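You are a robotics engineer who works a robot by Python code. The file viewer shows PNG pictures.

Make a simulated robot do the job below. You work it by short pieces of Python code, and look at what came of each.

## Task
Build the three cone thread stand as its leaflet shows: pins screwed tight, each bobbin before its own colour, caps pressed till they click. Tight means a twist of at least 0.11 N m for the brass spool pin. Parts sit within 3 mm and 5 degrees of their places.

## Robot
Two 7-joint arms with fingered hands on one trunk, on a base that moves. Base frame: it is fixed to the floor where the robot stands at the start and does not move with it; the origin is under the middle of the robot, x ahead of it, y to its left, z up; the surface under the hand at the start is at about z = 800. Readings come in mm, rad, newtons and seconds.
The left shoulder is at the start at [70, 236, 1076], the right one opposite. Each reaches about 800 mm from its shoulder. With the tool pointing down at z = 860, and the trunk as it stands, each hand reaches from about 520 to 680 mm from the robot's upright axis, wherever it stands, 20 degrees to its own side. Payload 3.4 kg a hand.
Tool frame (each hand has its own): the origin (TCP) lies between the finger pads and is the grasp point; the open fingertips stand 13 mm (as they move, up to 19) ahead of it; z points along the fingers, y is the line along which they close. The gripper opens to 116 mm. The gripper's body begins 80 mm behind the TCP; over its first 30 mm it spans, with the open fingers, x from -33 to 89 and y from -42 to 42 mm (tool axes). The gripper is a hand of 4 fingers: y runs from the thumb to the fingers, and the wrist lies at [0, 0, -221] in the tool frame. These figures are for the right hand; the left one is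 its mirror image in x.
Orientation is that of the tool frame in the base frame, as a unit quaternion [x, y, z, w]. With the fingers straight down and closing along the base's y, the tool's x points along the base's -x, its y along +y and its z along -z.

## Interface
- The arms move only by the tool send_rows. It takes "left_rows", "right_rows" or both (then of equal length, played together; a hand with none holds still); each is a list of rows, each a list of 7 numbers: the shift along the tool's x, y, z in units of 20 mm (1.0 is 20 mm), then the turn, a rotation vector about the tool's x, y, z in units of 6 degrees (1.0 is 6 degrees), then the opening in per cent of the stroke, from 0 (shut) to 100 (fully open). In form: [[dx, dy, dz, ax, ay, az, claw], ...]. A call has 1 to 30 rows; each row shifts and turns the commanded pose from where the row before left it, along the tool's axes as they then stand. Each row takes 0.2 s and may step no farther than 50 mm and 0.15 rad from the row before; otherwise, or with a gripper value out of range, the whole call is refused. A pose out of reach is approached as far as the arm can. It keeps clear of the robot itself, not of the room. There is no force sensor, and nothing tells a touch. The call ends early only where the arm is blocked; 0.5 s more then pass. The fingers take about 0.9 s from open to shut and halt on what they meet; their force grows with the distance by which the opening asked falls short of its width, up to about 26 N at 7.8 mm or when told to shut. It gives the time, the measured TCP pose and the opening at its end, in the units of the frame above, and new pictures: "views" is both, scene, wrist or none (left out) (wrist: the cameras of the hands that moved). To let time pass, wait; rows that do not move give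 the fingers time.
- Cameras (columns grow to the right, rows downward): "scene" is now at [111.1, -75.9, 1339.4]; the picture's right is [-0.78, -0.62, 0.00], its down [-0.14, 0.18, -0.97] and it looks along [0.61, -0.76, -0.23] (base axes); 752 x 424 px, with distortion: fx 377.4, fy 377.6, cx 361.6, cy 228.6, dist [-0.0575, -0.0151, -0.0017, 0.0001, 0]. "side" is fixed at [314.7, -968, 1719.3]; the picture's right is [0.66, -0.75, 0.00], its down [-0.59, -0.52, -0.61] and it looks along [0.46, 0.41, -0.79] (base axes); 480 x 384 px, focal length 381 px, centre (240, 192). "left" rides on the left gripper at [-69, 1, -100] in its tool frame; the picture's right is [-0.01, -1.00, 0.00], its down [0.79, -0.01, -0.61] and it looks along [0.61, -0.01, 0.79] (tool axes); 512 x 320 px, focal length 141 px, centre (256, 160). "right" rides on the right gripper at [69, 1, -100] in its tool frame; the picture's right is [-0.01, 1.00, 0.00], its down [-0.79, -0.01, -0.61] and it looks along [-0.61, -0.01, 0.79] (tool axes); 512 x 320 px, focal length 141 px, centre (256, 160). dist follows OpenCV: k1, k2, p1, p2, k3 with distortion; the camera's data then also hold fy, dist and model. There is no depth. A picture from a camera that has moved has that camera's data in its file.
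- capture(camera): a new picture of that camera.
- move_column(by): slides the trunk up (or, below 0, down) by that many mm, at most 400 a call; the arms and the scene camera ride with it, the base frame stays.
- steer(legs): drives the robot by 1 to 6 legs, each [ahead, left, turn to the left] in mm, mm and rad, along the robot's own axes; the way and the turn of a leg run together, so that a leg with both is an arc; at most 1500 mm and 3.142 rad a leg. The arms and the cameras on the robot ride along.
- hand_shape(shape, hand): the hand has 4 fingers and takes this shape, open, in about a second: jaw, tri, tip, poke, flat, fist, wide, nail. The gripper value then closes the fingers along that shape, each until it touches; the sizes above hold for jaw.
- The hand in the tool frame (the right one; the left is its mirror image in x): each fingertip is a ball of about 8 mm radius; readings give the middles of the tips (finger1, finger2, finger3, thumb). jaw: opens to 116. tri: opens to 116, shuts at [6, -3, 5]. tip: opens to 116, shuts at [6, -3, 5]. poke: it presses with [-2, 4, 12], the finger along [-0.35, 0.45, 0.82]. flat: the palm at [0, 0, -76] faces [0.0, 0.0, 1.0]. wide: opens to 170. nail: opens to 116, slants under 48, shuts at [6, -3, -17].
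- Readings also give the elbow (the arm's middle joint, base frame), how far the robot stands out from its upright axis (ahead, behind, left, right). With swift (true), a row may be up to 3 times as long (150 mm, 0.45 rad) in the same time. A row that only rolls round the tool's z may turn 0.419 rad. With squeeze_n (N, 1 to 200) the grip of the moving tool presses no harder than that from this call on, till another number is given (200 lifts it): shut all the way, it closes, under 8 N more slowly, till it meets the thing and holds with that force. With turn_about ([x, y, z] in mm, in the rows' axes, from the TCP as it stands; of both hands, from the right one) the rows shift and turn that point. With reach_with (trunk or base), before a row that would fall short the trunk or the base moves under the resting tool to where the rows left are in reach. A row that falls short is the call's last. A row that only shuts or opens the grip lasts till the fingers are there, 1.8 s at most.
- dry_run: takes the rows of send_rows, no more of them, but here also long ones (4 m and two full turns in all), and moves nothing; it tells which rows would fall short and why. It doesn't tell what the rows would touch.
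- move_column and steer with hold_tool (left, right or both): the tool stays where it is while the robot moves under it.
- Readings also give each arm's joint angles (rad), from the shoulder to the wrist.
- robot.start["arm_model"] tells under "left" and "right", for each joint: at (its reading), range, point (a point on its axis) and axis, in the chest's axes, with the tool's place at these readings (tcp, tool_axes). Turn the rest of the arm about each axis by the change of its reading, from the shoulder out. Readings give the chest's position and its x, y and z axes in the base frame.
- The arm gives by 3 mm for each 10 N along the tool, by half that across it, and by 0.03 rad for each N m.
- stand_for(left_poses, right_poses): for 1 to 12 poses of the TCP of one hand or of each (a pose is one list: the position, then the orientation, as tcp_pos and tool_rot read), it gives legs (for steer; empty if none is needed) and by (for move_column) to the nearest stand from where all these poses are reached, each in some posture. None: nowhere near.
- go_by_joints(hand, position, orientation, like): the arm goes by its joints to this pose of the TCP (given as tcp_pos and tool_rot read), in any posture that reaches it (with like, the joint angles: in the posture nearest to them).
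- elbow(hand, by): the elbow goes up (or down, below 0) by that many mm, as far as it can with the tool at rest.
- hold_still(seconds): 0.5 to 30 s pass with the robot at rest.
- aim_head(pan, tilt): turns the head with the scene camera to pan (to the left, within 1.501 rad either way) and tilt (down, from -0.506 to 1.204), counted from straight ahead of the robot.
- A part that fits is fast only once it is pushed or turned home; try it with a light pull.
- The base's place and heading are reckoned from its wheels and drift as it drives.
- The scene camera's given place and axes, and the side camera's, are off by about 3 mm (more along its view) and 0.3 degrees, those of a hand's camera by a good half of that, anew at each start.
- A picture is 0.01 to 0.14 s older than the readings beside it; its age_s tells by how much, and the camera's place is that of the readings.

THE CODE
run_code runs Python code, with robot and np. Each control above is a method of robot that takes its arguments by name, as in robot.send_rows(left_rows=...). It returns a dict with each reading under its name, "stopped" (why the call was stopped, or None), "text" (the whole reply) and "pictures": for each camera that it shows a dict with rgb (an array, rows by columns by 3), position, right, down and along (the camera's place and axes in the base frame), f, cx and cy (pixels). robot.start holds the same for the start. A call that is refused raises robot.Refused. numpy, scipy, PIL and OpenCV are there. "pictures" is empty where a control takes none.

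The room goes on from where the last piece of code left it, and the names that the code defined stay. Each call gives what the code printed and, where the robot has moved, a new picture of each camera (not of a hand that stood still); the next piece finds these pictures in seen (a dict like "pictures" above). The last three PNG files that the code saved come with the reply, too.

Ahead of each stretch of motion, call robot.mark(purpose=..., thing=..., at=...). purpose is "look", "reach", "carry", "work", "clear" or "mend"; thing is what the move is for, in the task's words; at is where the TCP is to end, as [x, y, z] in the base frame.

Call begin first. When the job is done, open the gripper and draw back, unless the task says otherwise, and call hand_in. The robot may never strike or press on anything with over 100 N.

Request:
begin()

```text
The code runs in /workdir/runs/start0.
t: 0.0
left_tcp_pos: [469.4, -72.6, 1104.9]
left_tool_rot: [0.0, 1.0, 0.001, 0.0]
left_grip_width: 115.7
left_shape: jaw
left_fingertips: [[-18.7, 65.1, 5.2], [18.7, 66.3, 5.4], [18.7, -66.6, 5.1], [-20.1, -65.9, 4.6]]
left_joint angles: [2.021, -0.222, -1.302, 0.707, -1.391, 2.0, -0.543]
left_elbow: [302.5, 152.3, 1196.4]
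right_tcp_pos: [347.2, -477.2, 974.2]
right_tool_rot: [-0.001, 1.0, 0.001, -0.001]
right_grip_width: 115.9
right_shape: jaw
right_fingertips: [[19.0, 66.3, 5.5], [-18.6, 65.6, 4.9], [-19.2, -65.6, 5.0], [18.6, -65.6, 4.9]]
right_joint angles: [-0.826, 1.45, 1.271, 1.901, 1.635, -2.014, -1.333]
right_elbow: [71.0, -510.0, 1063.4]
trunk travel left (down, up): [-582.0, 358.0]
robot x, y, heading: [2.4, 1.7, -0.002]
stands out: [565.0, 263.0, 297.0, 569.0]
chest position: [2.2, -1.8, 1075.2]
chest axes: [[1.0, 0.0, -0.0022], [0.0, 1.0, 0.0021], [0.0022, -0.0021, 1.0]]
head pan, tilt: [-0.899, 0.23]
at 0 s; pictures: scene, right, left, side
```

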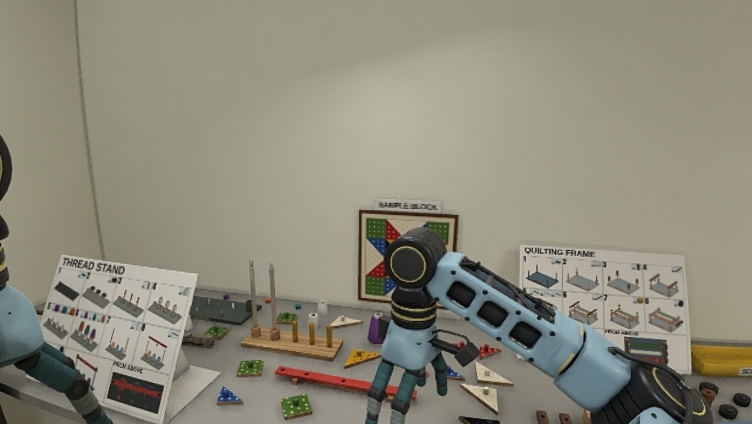

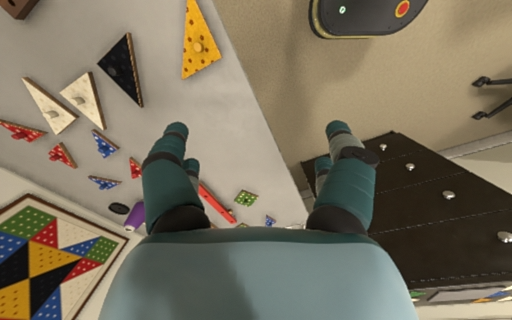

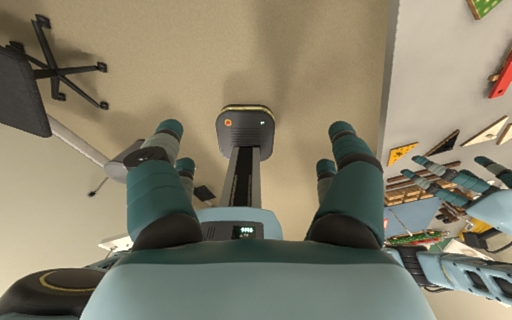

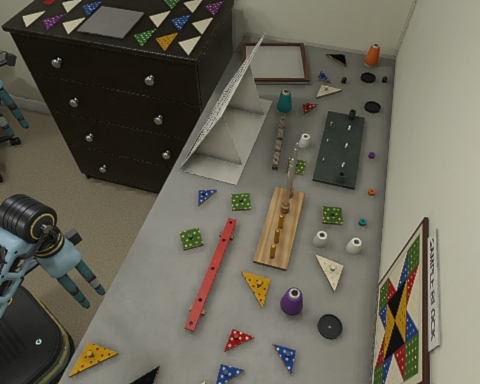

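```python
import numpy as np, cv2, json
from PIL import Image
S=robot.start
print(S.keys())
print(S['text'])
for k,p in S['pictures'].items():
    print(k,{a:(b if a!='rgb' else b.shape) for a,b in p.items()})
def up(rgb,box=None,s=3,name='a.png'):
    im=Image.fromarray(np.asarray(rgb).astype(np.uint8))
    if box: im=im.crop(box)
    im=im.resize((int(im.width*s),int(im.height*s)),Image.LANCZOS); im.save(name)
up(S['pictures']['scene']['rgb'],(20,230,380,424),4,'a.png')
up(S['pictures']['side']['rgb'],(150,20,450,384),3.5,'b.png')
print(S['arm_model'])
```

```text
dict_keys(['stopped', 'text', 't', 'left_tcp_pos', 'left_tool_rot', 'left_grip_width', 'left_shape', 'left_fingertips', 'left_joint angles', 'left_elbow', 'right_tcp_pos', 'right_tool_rot', 'right_grip_width', 'right_shape', 'right_fingertips', 'right_joint angles', 'right_elbow', 'trunk travel left (down, up)', 'robot x, y, heading', 'stands out', 'chest position', 'chest axes', 'head pan, tilt', 'pictures', 'arm_model'])
t: 0.0
left_tcp_pos: [469.4, -72.6, 1104.9]
left_tool_rot: [0.0, 1.0, 0.001, 0.0]
left_grip_width: 115.7
left_shape: jaw
left_fingertips: [[-18.7, 65.1, 5.2], [18.7, 66.3, 5.4], [18.7, -66.6, 5.1], [-20.1, -65.9, 4.6]]
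left_joint angles: [2.021, -0.222, -1.302, 0.707, -1.391, 2.0, -0.543]
left_elbow: [302.5, 152.3, 1196.4]
right_tcp_pos: [347.2, -477.2, 974.2]
right_tool_rot: [-0.001, 1.0, 0.001, -0.001]
right_grip_width: 115.9
right_shape: jaw
right_fingertips: [[19.0, 66.3, 5.5], [-18.6, 65.6, 4.9], [-19.2, -65.6, 5.0], [18.6, -65.6, 4.9]]
right_joint angles: [-0.826, 1.45, 1.271, 1.901, 1.635, -2.014, -1.333]
right_elbow: [71.0, -510.0, 1063.4]
trunk travel left (down, up): [-582.0, 358.0]
robot x, y, heading: [2.4, 1.7, -0.002]
stands out: [565.0, 263.0, 297.0, 569.0]
chest position: [2.2, -1.8, 1075.2]
chest axes: [[1.0, 0.0, -0.0022], [0.0, 1.0, 0.0021], [0.0022, -0.0021, 1.0]]
head pan, tilt: [-0.899, 0.23]
scene {'position': array([ 111.1,  -75.9, 1339.4]), 'right': array([-7.828e-01, -6.222e-01,  4.000e-04]), 'down': array([-0.1438,  0.1803, -0.973 ]), 'along': array([ 0.6054, -0.7618, -0.2306]), 'f': 377.4, 'cx': 361.6, 'cy': 228.6, 'fy': 377.6, 'dist': array([-0.0575, -0.0151, -0.0017,  0.0001,  0.    ]), 'model': 'radial', 'age_s': 0.112, 'rgb': (424, 752, 3)}
right {'position': array([ 278.2, -476.6, 1075.5]), 'right': array([ 0.0086,  1.    , -0.001 ]), 'down': array([ 0.7958, -0.0063,  0.6054]), 'along': array([ 0.6054, -0.006 , -0.7959]), 'f': 140.9, 'cx': 256.0, 'cy': 160.0, 'age_s': 0.115, 'rgb': (320, 512, 3)}
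left {'position': array([ 538.3,  -72.6, 1205.2]), 'right': array([ 0.0087, -1.    , -0.0019]), 'down': array([-0.7951, -0.0081,  0.6064]), 'along': array([-0.6064, -0.0037, -0.7952]), 'f': 140.9, 'cx': 256.0, 'cy': 160.0, 'age_s': 0.121, 'rgb': (320, 512, 3)}
side {'position': array([ 314.7, -968. , 1719.3]), 'right': array([ 0.6616, -0.7498,  0.    ]), 'down': array([-0.5927, -0.523 , -0.6126]), 'along': array([ 0.4593,  0.4053, -0.7904]), 'f': 381.3, 'cx': 240.0, 'cy': 192.0, 'age_s': 0.116, 'rgb': (384, 480, 3)}
{'left': {'at': [2.02092, -0.22201, -1.30114, 0.70651, -1.39068, 2.00102, -0.54245], 'range': [[-1.15192, 2.96706], [-0.40143, 2.56563], [-2.56563, 2.56563], [0.03491, 2.51327], [-2.86234, 2.86234], [-2.00713, 2.00713], [-3.00197, 3.00197]], 'point': [[67.6, 171.5, -0.1], [67.6, 238.4, -0.3], [139.6, 220.4, 34.8], [298.8, 151.4, 120.7], [367.2, 92.4, 166.3], [463.8, -68.0, 253.3], [464.0, -68.1, 198.3]], 'axis': [[0.0, -1.0, 0.0021], [-0.437, 0.0019, 0.8995], [-0.8774, 0.2193, -0.4268], [0.3685, -0.2617, -0.892], [-0.4678, 0.777, -0.4212], [0.8564, 0.5164, 0.0014], [-0.0036, 0.0032, 1.0]], 'slides': [False, False, False, False, False, False, False], 'tcp': [464.6, -68.7, 31.8], 'tool_axes': [[-1.0, -0.0001, -0.0036], [-0.0001, 1.0, -0.0032], [0.0036, -0.0032, -1.0]]}, 'right': {'at': [-0.82554, 1.45107, 1.27077, 1.90031, 1.63607, -2.01394, -1.33413], 'range': [[-1.15192, 2.96706], [-0.40143, 2.56563], [-2.56563, 2.56563], [0.03491, 2.51327], [-2.86234, 2.86234], [-2.00713, 2.00713], [-3.00197, 3.00197]], 'point': [[67.6, -166.9, 0.6], [67.6, -233.8, 0.7], [60.4, -315.3, -5.7], [69.4, -508.6, -8.6], [160.4, -515.8, 35.1], [341.3, -471.6, 124.0], [341.5, -471.8, 69.0]], 'axis': [[0.0, -1.0, 0.0021], [-0.6799, 0.0016, 0.7333], [-0.0875, -0.993, -0.079], [-0.4343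, -0.0334, 0.9001], [0.8766, 0.2142, 0.4309], [0.2351, -0.972, 0.0049], [0.0035, -0.0042, -1.0]], 'slides': [False, False, False, False, False, False, False], 'tcp': [342.1, -472.5, -97.4], 'tool_axes': [[-1.0, -0.0006, -0.0035], [-0.0006, 1.0, -0.0042], [0.0035, -0.0042, -1.0]]}}
at 0 s; pictures: a.png, b.png
```

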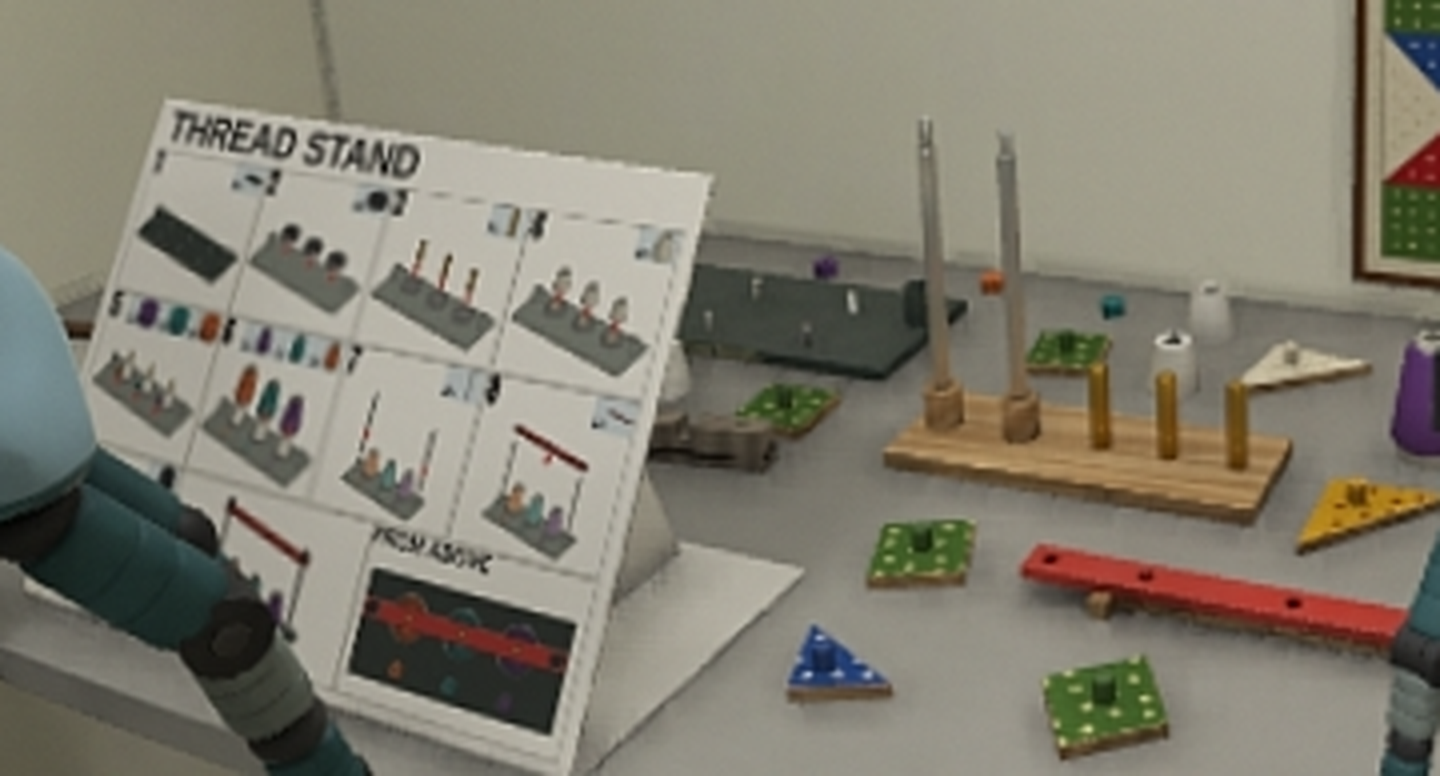

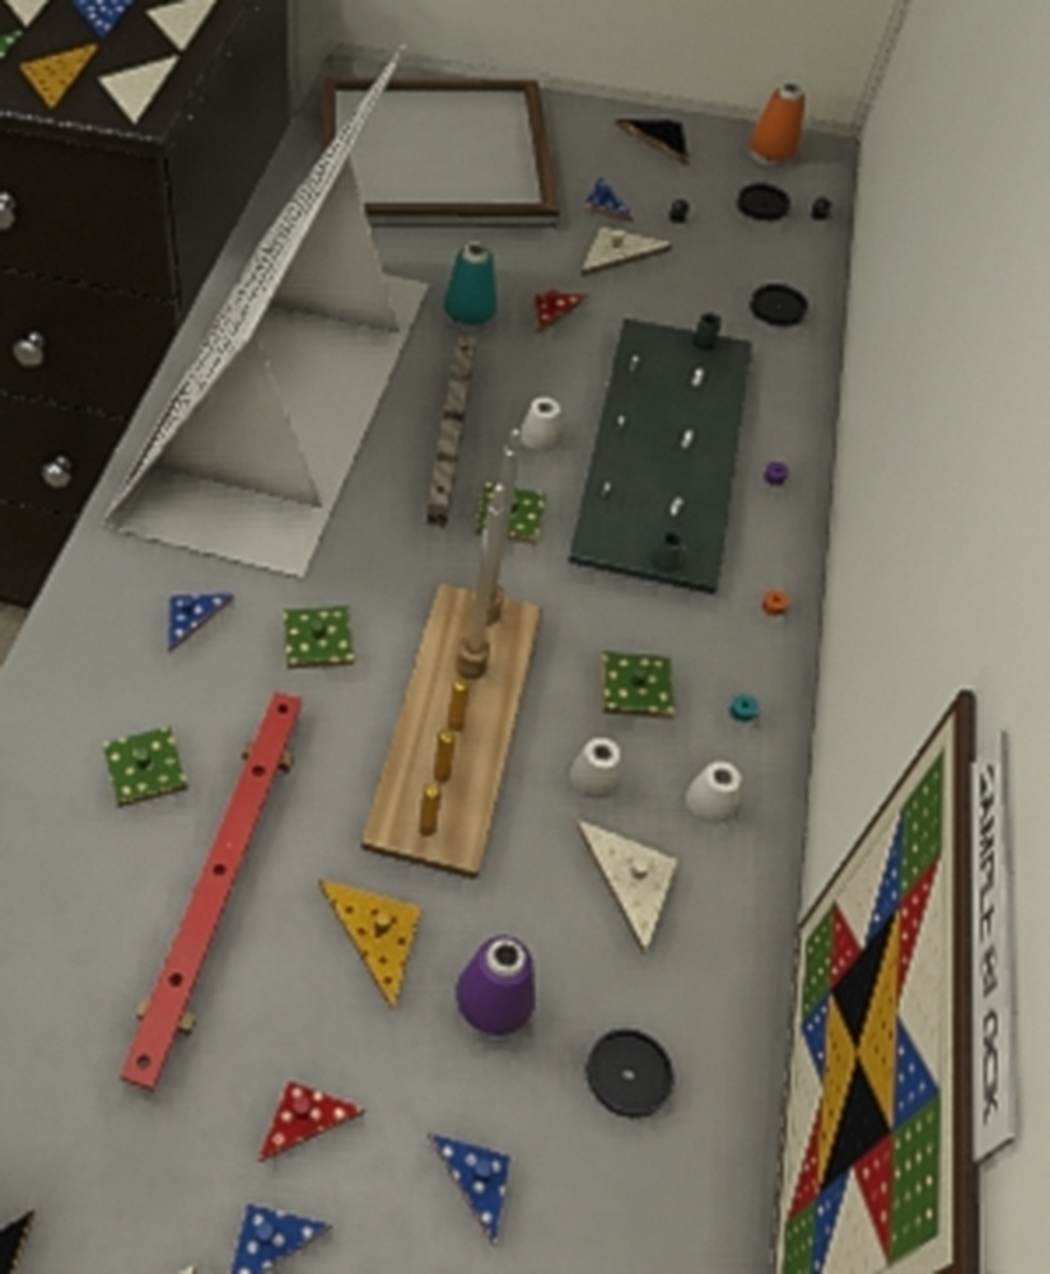

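```python
from scipy.spatial.transform import Rotation as R
np.set_printoptions(precision=1,suppress=True,linewidth=160)
def ray(p,u,v):
    f=p['f'];fy=p.get('fy',f)
    x=(u-p['cx'])/f;y=(v-p['cy'])/fy
    if 'dist' in p and p['dist'] is not None:
        K=np.array([[f,0,p['cx']],[0,fy,p['cy']],[0,0,1.]])
        q=cv2.undistortPoints(np.array([[[u,v]]],float),K,np.array(p['dist'],float))[0,0]; x,y=q
    d=np.array(p['along'])+x*np.array(p['right'])+y*np.array(p['down'])
    return np.array(p['position'],float),d/np.linalg.norm(d)
def bp(p,u,v,z=800):
    o,d=ray(p,u,v); return o+d*(z-o[2])/d[2]
def proj(p,P):
    P=np.atleast_2d(np.array(P,float))-np.array(p['position'])
    c=np.stack([P@p['right'],P@p['down'],P@p['along']],1)
    x=c[:,0]/c[:,2];y=c[:,1]/c[:,2]
    if 'dist' in p and p['dist'] is not None:
        k1,k2,p1,p2,k3=p['dist'];r2=x*x+y*y;m=1+k1*r2+k2*r2*r2+k3*r2**3
        x,y=x*m+2*p1*x*y+p2*(r2+2*x*x),y*m+p1*(r2+2*y*y)+2*p2*x*y
    return np.squeeze(np.stack([p['cx']+p['f']*x,p['cy']+p.get('fy',p['f'])*y],1))
def tri(obs):
    A=np.zeros((3,3));b=np.zeros(3);rs=[]
    for p,u,v in obs:
        o,d=ray(p,u,v);M=np.eye(3)-np.outer(d,d);A+=M;b+=M@o;rs.append((o,M))
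    X=np.linalg.solve(A,b);return X,[round(float(np.linalg.norm(M@(X-o))),1) for o,M in rs]
sd=S['pictures']['side'];sc=S['pictures']['scene']
def B(x,y): return (150+x/3.5-.5,20+y/3.5-.5)
def A(x,y): return (20+x/4-.5,230+y/4-.5)
for n,(x,y) in dict(plate1=(625,322),plate2=(750,343),plate3=(716,590),plate4=(570,560),orange=(775,145),disc1=(763,202),disc2=(779,304),disc3=(630,1073),cap1=(679,213),cap2=(821,211),teal=(470,305),purple=(496,1000),w1=(541,432),w2=(595,775),w3=(712,798),bp=(776,474),bo=(775,603),bt=(744,708),bar1=(283,708),bar2=(143,1062),rack1=(440,587),rack2=(541,607),rack3=(478,874),rack4=(363,847),edge1=(0,668),edge2=(330,60),corner=(858,135),wall=(780,1200),leaf1=(105,523),leaf2=(303,577),leaf3=(430,285),brown1=(466,343),brown2=(437,520)).items():
    print(n,bp(sd,*B(x,y)))
for n,a,b in [('rod1',(925,120),(516,432)),('rod2',(1006,135),(499,492)),('pin1',(1099,367),(461,686)),('pin2',(1167,374),(446,735)),('pin3',(1237,384),(431,789)),('bo',(991,281),(775,601)),('bt',(1113,305),(744,706)),('w2',(1175,340),(602,752)),('w3',(1211,288),(722,776)),('barh',(1048,558),(283,708))]:
    print(n,tri([(sc,*A(*a)),(sd,*B(*b))]))
```

```text
plate1 [1339.9 -491.7  800. ]
plate2 [1397.4 -606.1  800. ]
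plate3 [1092.4 -749.5  800. ]
plate4 [1035.8 -633.7  800. ]
orange [1726.1 -448.6  800. ]
disc1 [1617.8 -494.7  800. ]
disc2 [1471.7 -597.6  800. ]
disc3 [ 686.  -926.5  800. ]
cap1 [1537. -434.  800.]
cap2 [1646.2 -552.3  800. ]
teal [1254.7 -354.1  800. ]
purple [ 666.6 -826.8  800. ]
w1 [1150.3 -520.2  800. ]
w2 [ 866.  -775.6  800. ]
w3 [ 909.4 -856.1  800. ]
bp [1251.3 -718.8  800. ]
bo [1113.9 -795.6  800. ]
bt [ 999.9 -831.6  800. ]
bar1 [ 749.3 -547.5  800. ]
bar2 [ 470.5 -671.   800. ]
rack1 [ 934.7 -565.6  800. ]
rack2 [ 975.3 -645.2  800. ]
rack3 [ 736.1 -758.1  800. ]
rack4 [ 696.  -678.6  800. ]
edge1 [ 621.6 -342.3  800. ]
edge2 [1517.1   70.5  800. ]
corner [1810.3 -512.7  800. ]
wall [  681.1 -1044.6   800. ]
leaf1 [ 790.9 -289.6  800. ]
leaf2 [ 863.3 -467.7  800. ]
leaf3 [1252.4 -302.   800. ]
brown1 [1204.4 -387.4  800. ]
brown2 [ 994.6 -515.   800. ]
rod1 (array([ 918.8, -624.9, 1037.7]), [3.0, 3.0])
rod2 (array([ 867. , -648.7, 1032.7]), [3.8, 3.8])
pin1 (array([ 814.8, -672.5,  876. ]), [3.1, 3.1])
pin2 (array([ 771.2, -691.7,  877.7]), [3.5, 3.5])
pin3 (array([ 728.1, -711.6,  876.8]), [3.8, 3.8])
bo (array([1098.3, -799.4,  814.4]), [4.1, 4.1])
bt (array([ 986.3, -834.9,  812.9]), [5.0, 5.0])
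w2 (array([ 855.9, -779.4,  842.8]), [4.5, 4.5])
w3 (array([ 896.9, -859.3,  844.5]), [4.6, 4.6])
barh (array([ 735.8, -559.8,  823.5]), [2.4, 2.4])
at 0 s; pictures: none, as the robot has not moved
```

```python
up(sd['rgb'],(0,0,260,384),3.5,'a.png')
up(S['pictures']['left']['rgb'],None,2.5,'b.png')
up(S['pictures']['right']['rgb'],None,2.5,'c.png')
e=bp(sd,*B(330,60))-bp(sd,*B(0,668)); print(np.degrees(np.arctan2(e[1],e[0])))
TH=np.radians(24.9)
U=np.array([np.cos(TH),np.sin(TH),0]);N=np.array([np.sin(TH),-np.cos(TH),0])
def un(P): P=np.array(P,float); return np.array([P@U,P@N,P[2]])
def xy(u,n,z): return u*U+n*N+np.array([0,0,z])
for n,(x,y) in dict(plate1=(625,322),plate2=(750,343),plate3=(716,590),plate4=(570,560),orange=(775,145),disc1=(763,202),disc2=(779,304),disc3=(630,1073),cap1=(679,213),cap2=(821,211),teal=(470,305),purple=(496,1000),w1=(541,432),w2=(595,775),w3=(712,798),bp=(776,474),bo=(775,603),bt=(744,708),bar1=(283,708),bar2=(143,1062),rack1=(440,587),rack2=(541,607),rack3=(478,874),rack4=(363,847),edge1=(0,668),edge2=(330,60),corner=(858,135),wall=(780,1200),leaf1=(105,523),leaf2=(303,577),leaf3=(430,285),brown1=(466,343),brown2=(437,520)).items():
    print(n,un(bp(sd,*B(x,y))))
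for px in [(75,163),(157,191)]: print('dresser foot',un(bp(sd,*px,0)))
X,e=tri([(sc,*A(166,99)),(sd,*B(403,47))]);print('leaf top',un(X),e)
X,e=tri([(sc,*A(712,175)),(sd,*B(245,340))]);print('leaf top',un(X),e)
```

```text
24.747890169004368
plate1 [1008.4 1010.1  800. ]
plate2 [1012.3 1138.1  800. ]
plate3 [ 675.3 1139.8  800. ]
plate4 [ 672.8 1010.9  800. ]
orange [1376.8 1133.6  800. ]
disc1 [1259.1 1129.8  800. ]
disc2 [1083.3 1161.6  800. ]
disc3 [ 232.1 1129.2  800. ]
cap1 [1211.4 1040.8  800. ]
cap2 [1260.7 1194.1  800. ]
teal [989.  849.4 800. ]
purple [ 256.5 1030.6  800. ]
w1 [824.3 956.1 800. ]
w2 [ 459.  1068.2  800. ]
w3 [ 464.4 1159.4  800. ]
bp [ 832.4 1178.8  800. ]
bo [ 675.3 1190.7  800. ]
bt [ 556.8 1175.3  800. ]
bar1 [449.1 812.1 800. ]
bar2 [144.3 806.7 800. ]
rack1 [609.6 906.5 800. ]
rack2 [613.  995.9 800. ]
rack3 [348.5 997.6 800. ]
rack4 [345.6 908.6 800. ]
edge1 [419.7 572.2 800. ]
edge2 [1405.8  574.8  800. ]
corner [1426.1 1227.2  800. ]
wall [ 178.  1234.3  800. ]
leaf1 [595.4 595.7 800. ]
leaf2 [586.2 787.7 800. ]
leaf3 [1008.9  801.3  800. ]
brown1 [929.3 858.4 800. ]
brown2 [685.3 885.9 800. ]
dresser foot [1084.  -390.7    0. ]
dresser foot [1027.3  174.6    0. ]
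leaf top [ 986.7  762.9 1074.2] [1.5, 1.5]
leaf top [ 575.3  749.3 1070.3] [1.7, 1.7]
at 0 s; pictures: a.png, b.png, c.png
```

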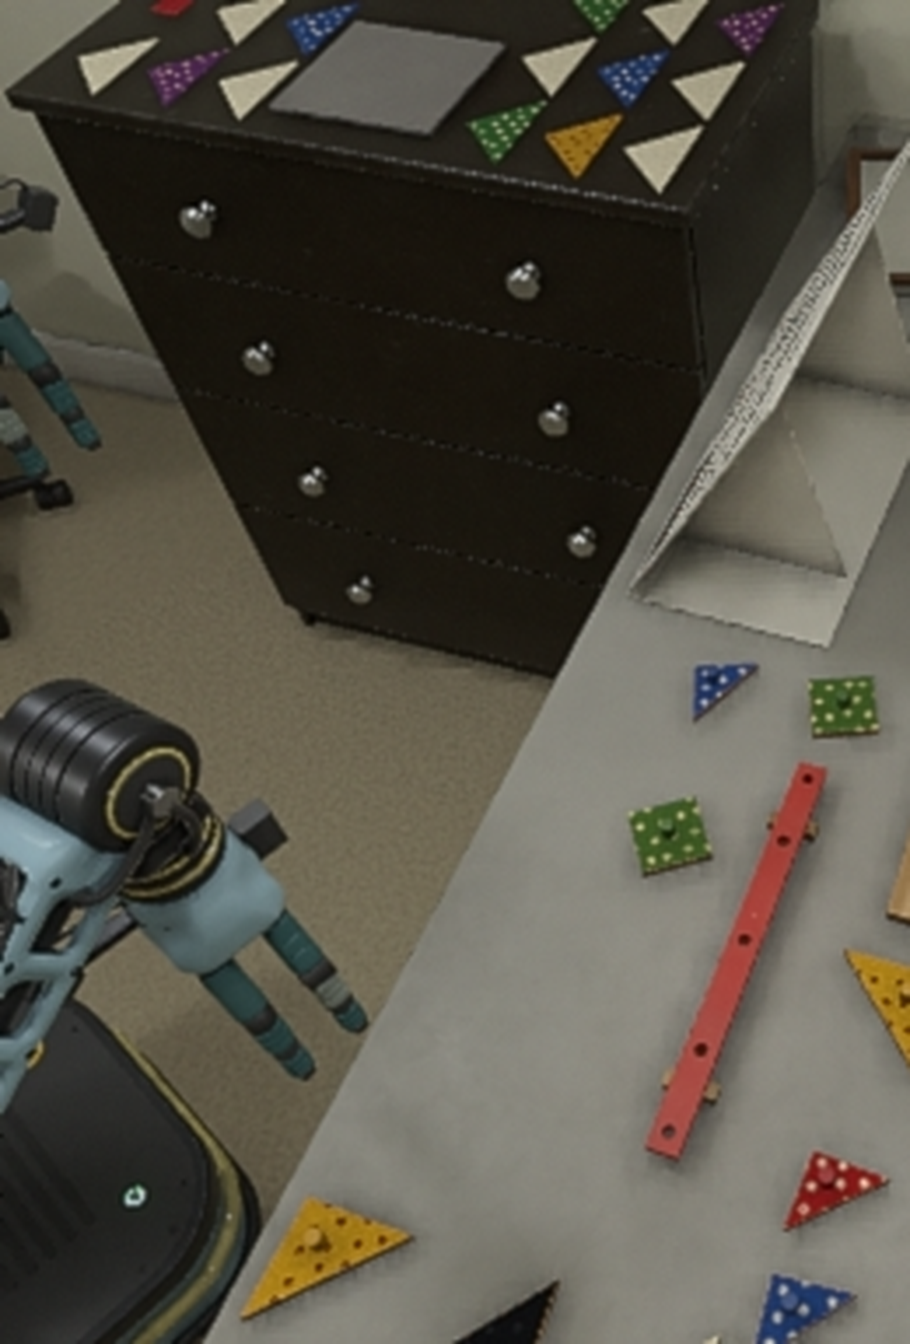

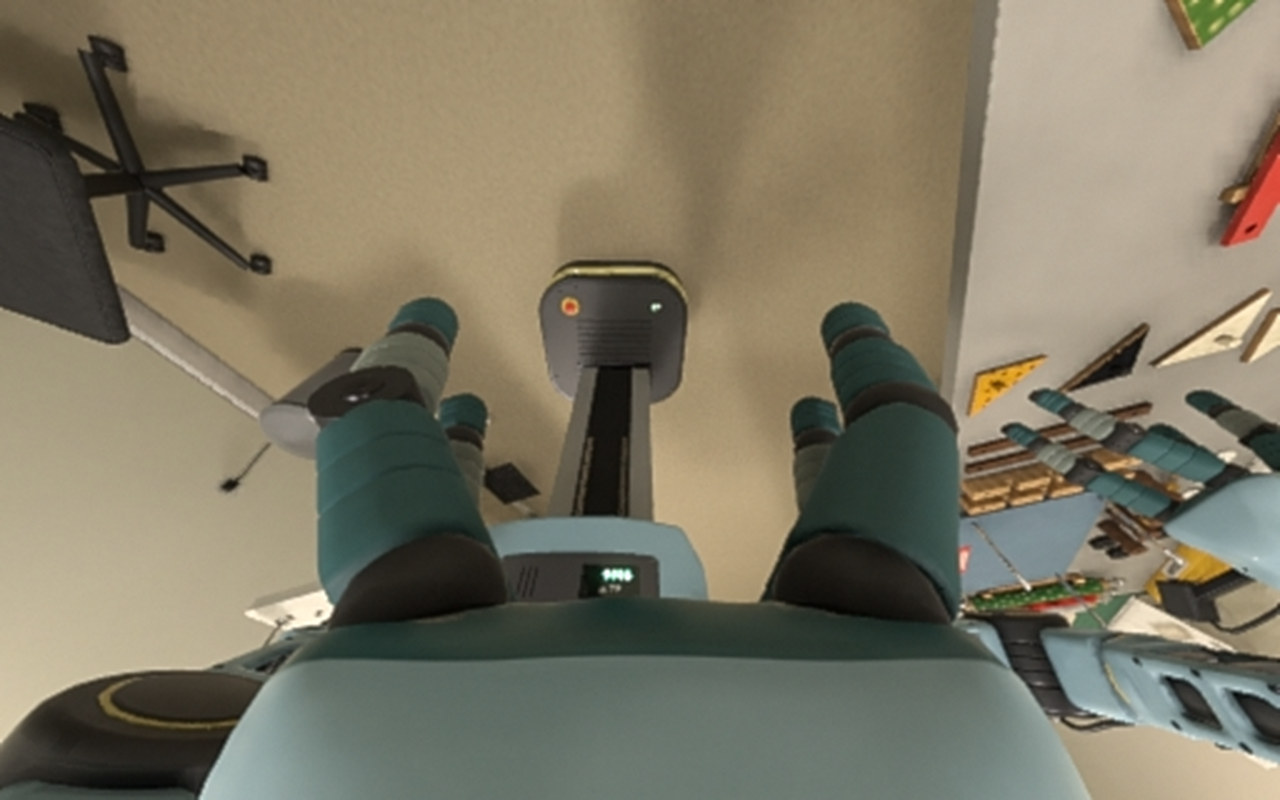

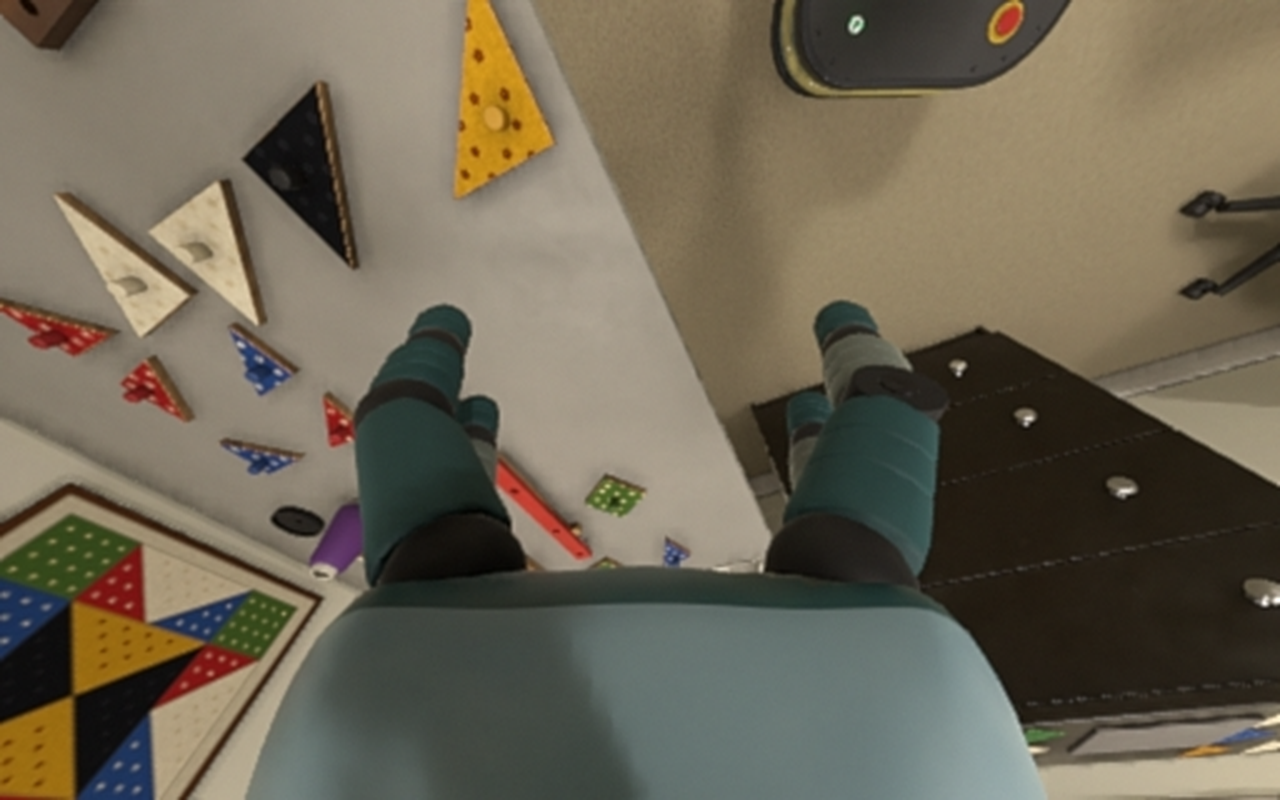

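```python
TH=np.radians(24.8)
U=np.array([np.cos(TH),np.sin(TH),0]);N=np.array([np.sin(TH),-np.cos(TH),0])
pl=S['pictures']['left'];pr=S['pictures']['right']
def q(x,y,s): return (x/s-.5,y/s-.5)
print('button',tri([(pl,*q(655,307,2.5)),(pr,*q(856,24,2.5)),(sd,*q(134,1196,3.5))]))
for px in [(752,405),(985,330)]: print('dresser foot',un(bp(pr,*q(*px,2.5),0)),un(bp(pr,*q(*px,2.5),50)))
print('knobs',[ (un(X),e) for X,e in [tri([(pr,*q(*a,2.5)),(sd,*q(*b,3.5))]) for a,b in [((957,368),(360,590)),((1024,417),(313,481)),((1122,487),(258,357)),((1262,593),(198,218))]]])
for z in (900,950,1000,1050):
    print(z,[un(bp(sd,*q(*px,3.5),z)) for px in [(10,92),(690,212),(815,20)]])
for px in [(560,275),(670,275),(540,320),(688,320),(570,398),(660,398),(585,368),(648,368)]:
    print('base',px,bp(pl,*q(*px,2.5),250))
for px in [(775,40),(800,95),(930,95)]: print('base r',bp(pr,*q(*px,2.5),200),bp(pr,*q(*px,2.5),100))
AM=S['arm_model']
def fk(hand,qq,full=False):
    m=AM[hand];Rm=np.eye(3);t=np.zeros(3);pts=[];axs=[]
    for i in range(7):
        p=np.array(m['point'][i]);a=np.array(m['axis'][i]);a=a/np.linalg.norm(a)
        pts.append(Rm@p+t);axs.append(Rm@a)
        r=R.from_rotvec(a*(qq[i]-m['at'][i])).as_matrix()
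        t=Rm@(p-r@p)+t;Rm=Rm@r
    P=Rm@np.array(m['tcp'])+t;T=Rm@np.array(m['tool_axes']).T
    return (P,T,np.array(pts),np.array(axs)) if full else (P,T)
for h in('left','right'):
    P,T,pts,axs=fk(h,np.zeros(7),True);print(h,P);print(np.round(T,2).tolist());print(pts);print(np.round(axs,2).tolist())
```

```text
button (array([ 138.3, -114.6,  236.6]), [2.2, 7.1, 6.7])
dresser foot [991.  520.4   0. ] [947.3 521.7  50. ]
dresser foot [1010.1 -259.8    0. ] [ 965.6 -222.2   50. ]
knobs [(array([960.1, -71.4, 183.1]), [9.4, 9.4]), (array([970.7, -81. , 402.1]), [8.4, 8.4]), (array([971. , -84.6, 620.7]), [6.4, 6.4]), (array([967.2, -79.3, 825. ]), [7.0, 7.0])]
900 [array([1036.2, -352.8,  900. ]), array([1036.1,  497.3,  900. ]), array([1470.8,  500.6,  900. ])]
950 [array([ 965.7, -269.6,  950. ]), array([965.5, 528.7, 950. ]), array([1373.7,  531.8,  950. ])]
1000 [array([ 895.1, -186.4, 1000. ]), array([ 894.9,  560. , 1000. ]), array([1276.6,  562.9, 1000. ])]
1050 [array([ 824.5, -103.2, 1050. ]), array([ 824.4,  591.3, 1050. ]), array([1179.5,  594. , 1050. ])]
base (560, 275) [233.  144.3 250. ]
base (670, 275) [ 235.8 -150.3  250. ]
base (540, 320) [103.4 219.3 250. ]
base (688, 320) [ 107.5 -210.   250. ]
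base (570, 398) [-178.7  164.5  250. ]
base (660, 398) [-175.6 -140.4  250. ]
base (585, 368) [-58.9 103.1 250. ]
base (648, 368) [-56.9 -97.4 250. ]
base r [ 150.  -241.7  200. ] [ 135.4 -214.9  100. ]
base r [ 223.5 -178.6  200. ] [ 217.3 -144.6  100. ]
base r [225.6  65.5 200. ] [219.6 127.4 100. ]
left [  69.4  236.6 -798.8]
[[0.0, 1.0, 0.0], [1.0, -0.0, -0.0], [-0.0, 0.0, -1.0]]
[[  67.6  171.5   -0.1]
 [  67.5  238.4   -0.2]
 [  67.8  238.2  -82.3]
 [  96.9  237.7 -273.7]
 [  68.5  237.6 -370.8]
 [  68.9  237.1 -577.3]
 [  69.1  236.9 -632.3]]
[[0.0, -1.0, 0.0], [1.0, 0.0, 0.0], [-0.0, 0.0, 1.0], [-0.0, -1.0, 0.0], [-0.0, 0.0, 1.0], [-0.0, -1.0, 0.0], [-0.0, 0.0, 1.0]]
right [  69.4 -235.6 -797.6]
[[0.0, 1.0, 0.0], [1.0, -0.0, -0.0], [-0.0, 0.0, -1.0]]
[[  67.6 -166.9    0.6]
 [  67.6 -233.8    0.7]
 [  67.8 -234.   -81.4]
 [  96.9 -234.4 -272.7]
 [  68.4 -234.6 -369.8]
 [  68.9 -235.1 -576.2]
 [  69.  -235.2 -631.2]]
[[0.0, -1.0, 0.0], [-1.0, 0.0, -0.0], [0.0, -0.0, -1.0], [-0.0, -1.0, 0.0], [0.0, -0.0, -1.0], [-0.0, -1.0, 0.0], [0.0, -0.0, -1.0]]
at 0 s; pictures: none, as the robot has not moved
```

```python
def rz(a): return R.from_rotvec([0,0,a]).as_matrix()
def armpts(hand,qq,chest,cR):
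    P,T,pts,axs=fk(hand,qq,True)
    return np.array([chest+cR@p for p in [pts[1],pts[3],pts[5],P]])
def segdist(a,b,c,d):
    ts=np.linspace(0,1,30)[:,None]
    return np.min(np.linalg.norm((a+ts*(b-a))[:,None]-(c+ts*(d-c))[None],axis=2))
leaf=[xy(595,596,800),xy(1005,600,800),xy(987,760,1074),xy(577,752,1072)]
for (u0,n0,hd) in [(520,330,-25),(520,330,-15),(560,300,-20),(600,300,-25),(560,250,-15),(600,330,-15)]:
    c=xy(u0,n0,1075+150);cR=rz(np.radians(hd))
    cam=c+cR@np.array([125,-55,255])
    L=armpts('left',S['left_joint angles'],c,cR);Rr=armpts('right',S['right_joint angles'],c,cR)
    print(u0,n0,hd,'dist',np.linalg.norm(cam-np.mean(leaf,0)).round(),[int(min(segdist(cam,l,a[i],a[i+1]) for a in (L,Rr) for i in range(3))) for l in leaf],un(L[3]),un(Rr[3]))
import inspect
print([m for m in dir(robot) if not m.startswith('_')])
```

```text
520 330 -25 dist 629.0 [188, 153, 103, 203] [ 767.5  729.4 1256.7] [ 379.6  896.3 1127.4]
520 330 -15 dist 625.0 [170, 169, 46, 171] [ 833.1  680.4 1256.7] [ 480.1  912.  1127.4]
560 300 -20 dist 625.0 [162, 172, 51, 173] [ 841.3  676.3 1256.7] [ 469.5  876.3 1127.4]
600 300 -25 dist 616.0 [157, 175, 70, 172] [ 847.5  699.4 1256.7] [ 459.6  866.3 1127.4]
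560 250 -15 dist 646.0 [149, 170, 40, 112] [ 873.1  600.4 1256.7] [ 520.1  832.  1127.4]
600 330 -15 dist 602.0 [140, 188, 63, 132] [ 913.1  680.4 1256.7] [ 560.1  912.  1127.4]
['Refused', 'start']
at 0 s; pictures: none, as the robot has not moved
```

```python
LAST=S
def rec(r):
    global LAST
    LAST=r
    if r.get('stopped'): print('STOPPED:',r['stopped'])
    return r
def leg_to(u,n,hd_deg):
    x,y,h=LAST['robot x, y, heading'];T=xy(u,n,0)
    d=rz(-h)@(T-np.array([x,y,0]));th=np.radians(hd_deg)-h
    V=np.eye(2) if abs(th)<1e-4 else np.array([[np.sin(th)/th,-(1-np.cos(th))/th],[(1-np.cos(th))/th,np.sin(th)/th]])
    a=np.linalg.solve(V,d[:2]);return [float(a[0]),float(a[1]),float(th)]
def aim_at(P):
    x,y,h=LAST['robot x, y, heading'];c=np.array(LAST['chest position'])+rz(h)@np.array([55,0,275])
    d=rz(-h)@(np.array(P)-c);pan=np.arctan2(d[1],d[0]);tilt=np.arctan2(-d[2],np.hypot(d[0],d[1]))
    return rec(robot.aim_head(pan=float(np.clip(pan,-1.5,1.5)),tilt=float(np.clip(tilt,-.5,1.2))))
robot.mark(purpose='reach',thing='thread stand parts on the table',at=xy(380,900,1125).tolist())
rec(robot.move_column(by=150))
l=leg_to(540,340,-27);print(l)
r=rec(robot.steer(legs=[l]))
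robot.mark(purpose='look',thing='leaflet',at=r['right_tcp_pos'] if isinstance(r['right_tcp_pos'],list) else list(map(float,r['right_tcp_pos'])))
r=aim_at(xy(760,720,940));print(r['text'])
p=r['pictures']['scene'];W1=p
c=proj(p,leaf);print(c)
up(p['rgb'],(int(c[:,0].min()-10),int(c[:,1].min()-10),int(c[:,0].max()+10),int(c[:,1].max()+10)),5,'a.png')
```

```text
[638.3416121504126, 66.88791626971351, -0.46923889803846897]
t: 7.8
left_tcp_pos: [1009.6, -350.2, 1254.7]
left_tool_rot: [0.227, 0.974, 0.001, -0.001]
left_grip_width: 115.7
left_shape: jaw
left_fingertips: [[-18.7, 65.1, 5.2], [18.7, 66.3, 5.4], [18.7, -66.6, 5.1], [-20.1, -65.9, 4.6]]
left_joint angles: [2.018, -0.223, -1.297, 0.707, -1.395, 2.004, -0.541]
left_elbow: [957.0, -75.5, 1345.4]
right_tcp_pos: [719.2, -656.2, 1125.1]
right_tool_rot: [0.227, 0.974, 0.001, -0.001]
right_grip_width: 115.9
right_shape: jaw
right_fingertips: [[19.0, 66.3, 5.5], [-18.6, 65.6, 4.9], [-19.2, -65.6, 5.0], [18.6, -65.6, 4.9]]
right_joint angles: [-0.791, 1.449, 1.239, 1.901, 1.634, -2.018, -1.333]
right_elbow: [458.4, -564.1, 1215.1]
trunk travel left (down, up): [-733.0, 207.0]
robot x, y, heading: [617.6, -74.5, -0.458]
stands out: [565.0, 263.0, 297.0, 570.0]
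chest position: [622.6, -79.8, 1225.7]
chest axes: [[0.8962, -0.4436, -0.0022], [0.4436, 0.8962, 0.0021], [0.001, -0.0029, 1.0]]
head pan, tilt: [-0.164, 0.96]
[[413.5 382.8]
 [218.5 269.2]
 [242.9 104.4]
 [509.2 216.3]]
at 8 s; pictures: scene, right, left, side, a.png
```

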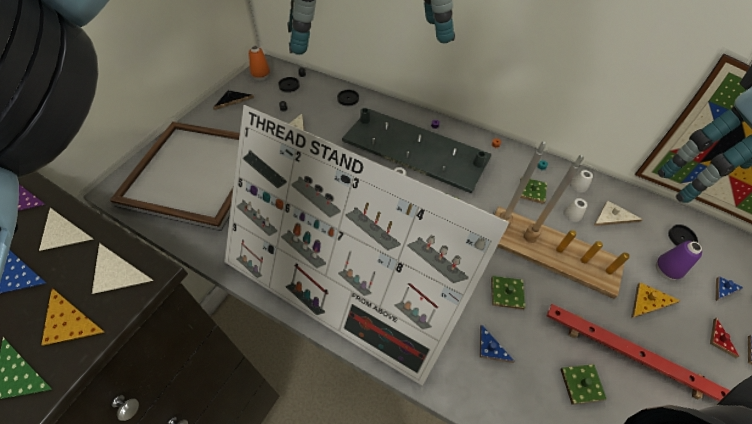

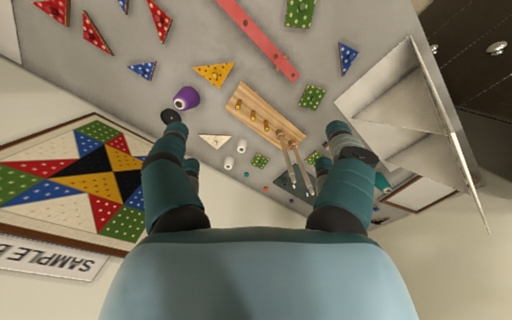

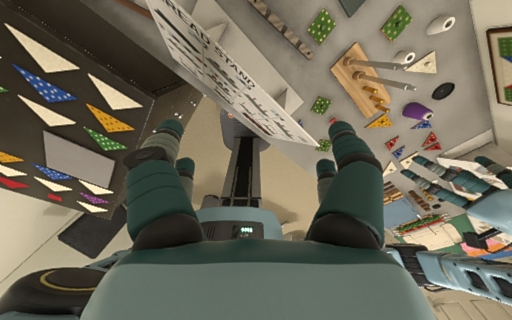

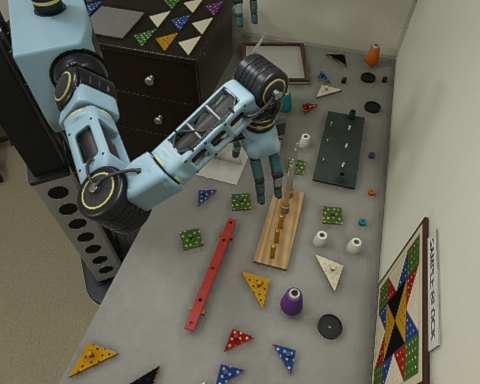

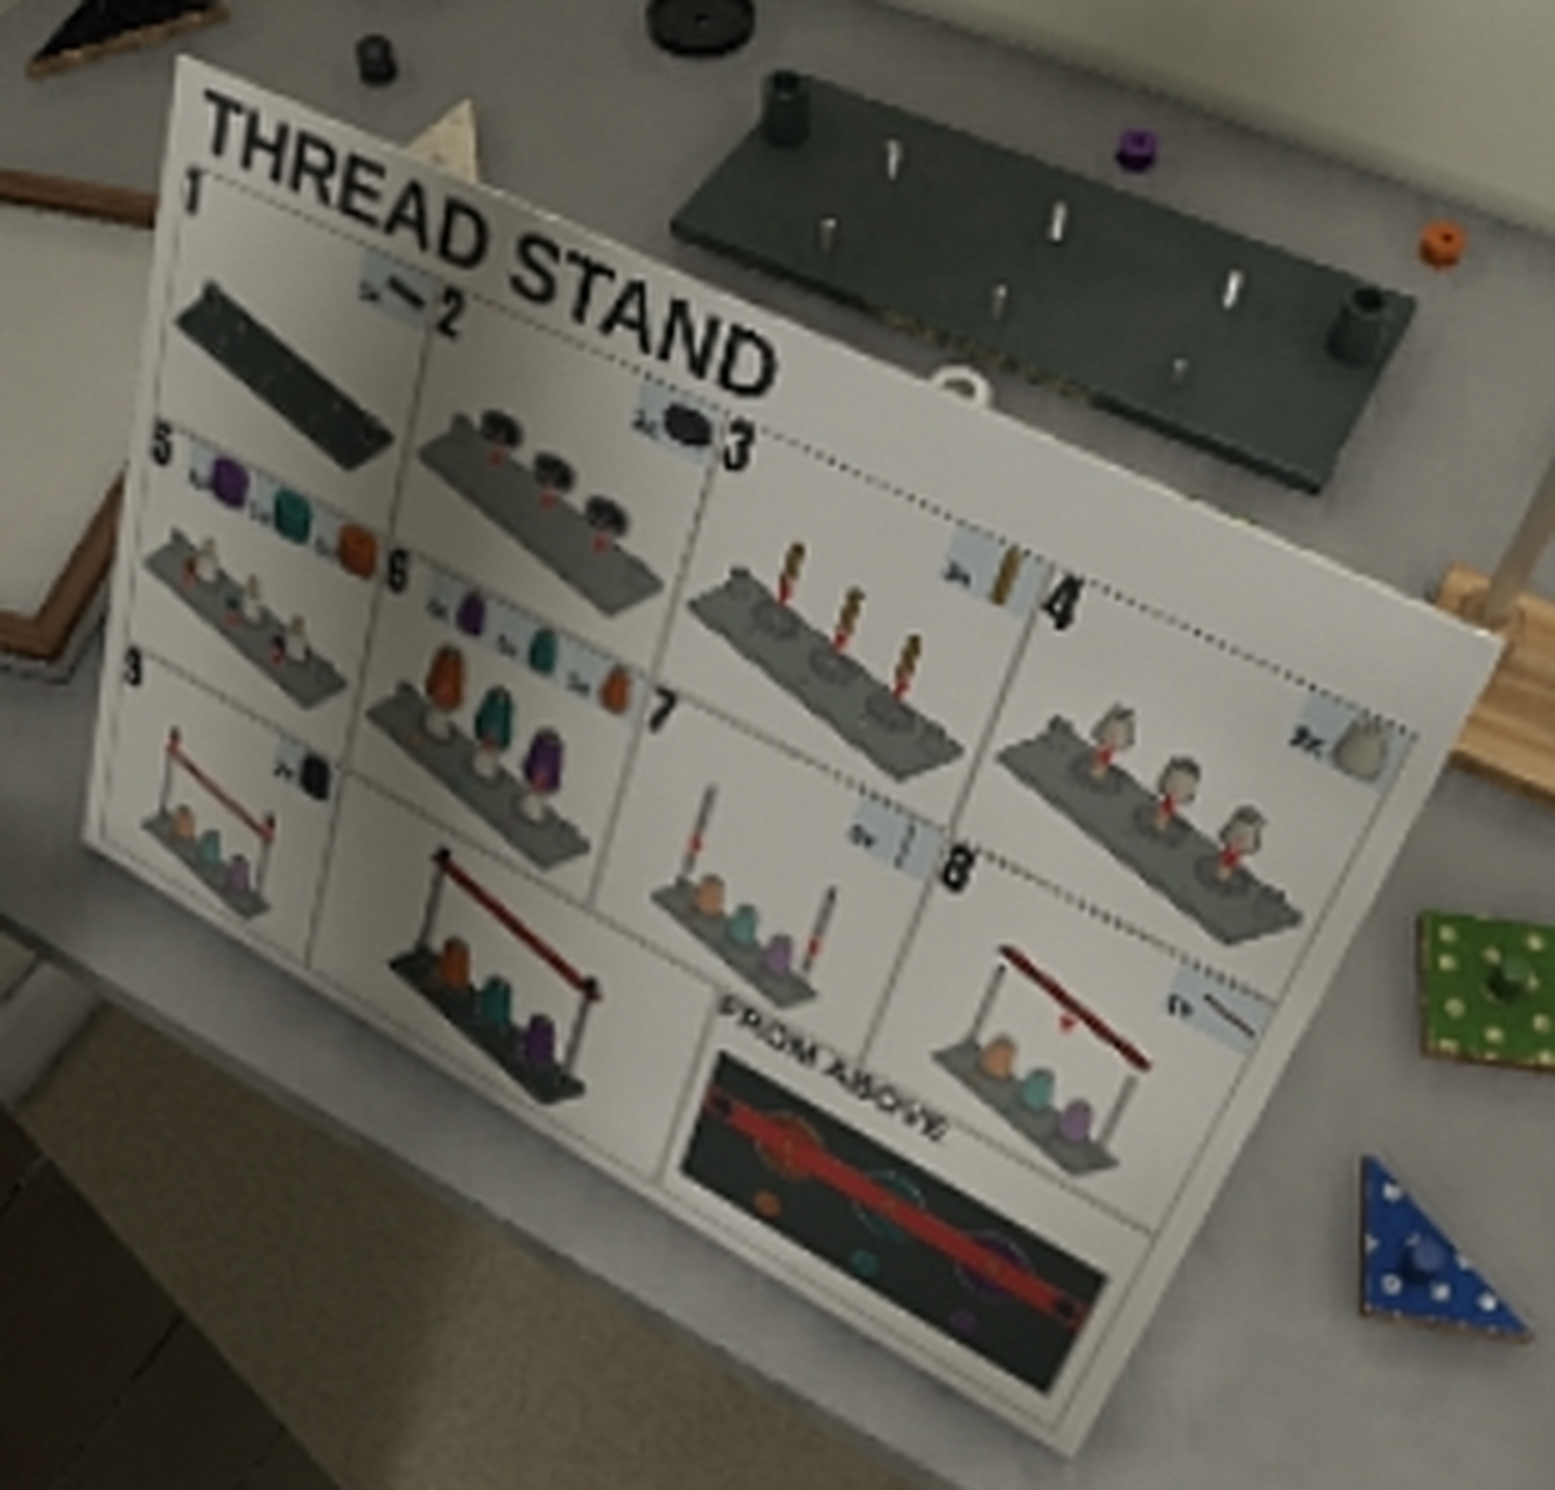

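```python
SEEN1=dict(seen);W1S=r
a=[robot.capture(camera='scene') for i in range(3)]
print(a[0].keys())
ims=[x['pictures']['scene']['rgb'].astype(float) for x in a]
print(np.abs(ims[0]-ims[1]).mean(),np.abs(ims[0]-W1['rgb']).mean())
up(seen['side']['rgb'],(0,0,240,320),4,'a.png')
up(W1['rgb'],(230,35,510,200),5.5,'b.png')
up(W1['rgb'],(480,130,752,424),5,'c.png')
print({k:v for k,v in W1.items() if k!='rgb'})
```

```text
dict_keys(['stopped', 'text', 'taken', 'pictures'])
0.8018460206744279 0.8017038421651278
{'position': array([ 725.8, -144.7, 1426.8]), 'right': array([-0.6, -0.8, -0. ]), 'down': array([-0.7,  0.5, -0.6]), 'along': array([ 0.5, -0.3, -0.8]), 'f': 377.4, 'cx': 361.6, 'cy': 228.6, 'fy': 377.6, 'dist': array([-0.1, -0. , -0. ,  0. ,  0. ]), 'model': 'radial', 'age_s': 0.094}
at 8 s; pictures: a.png, b.png, c.png
```

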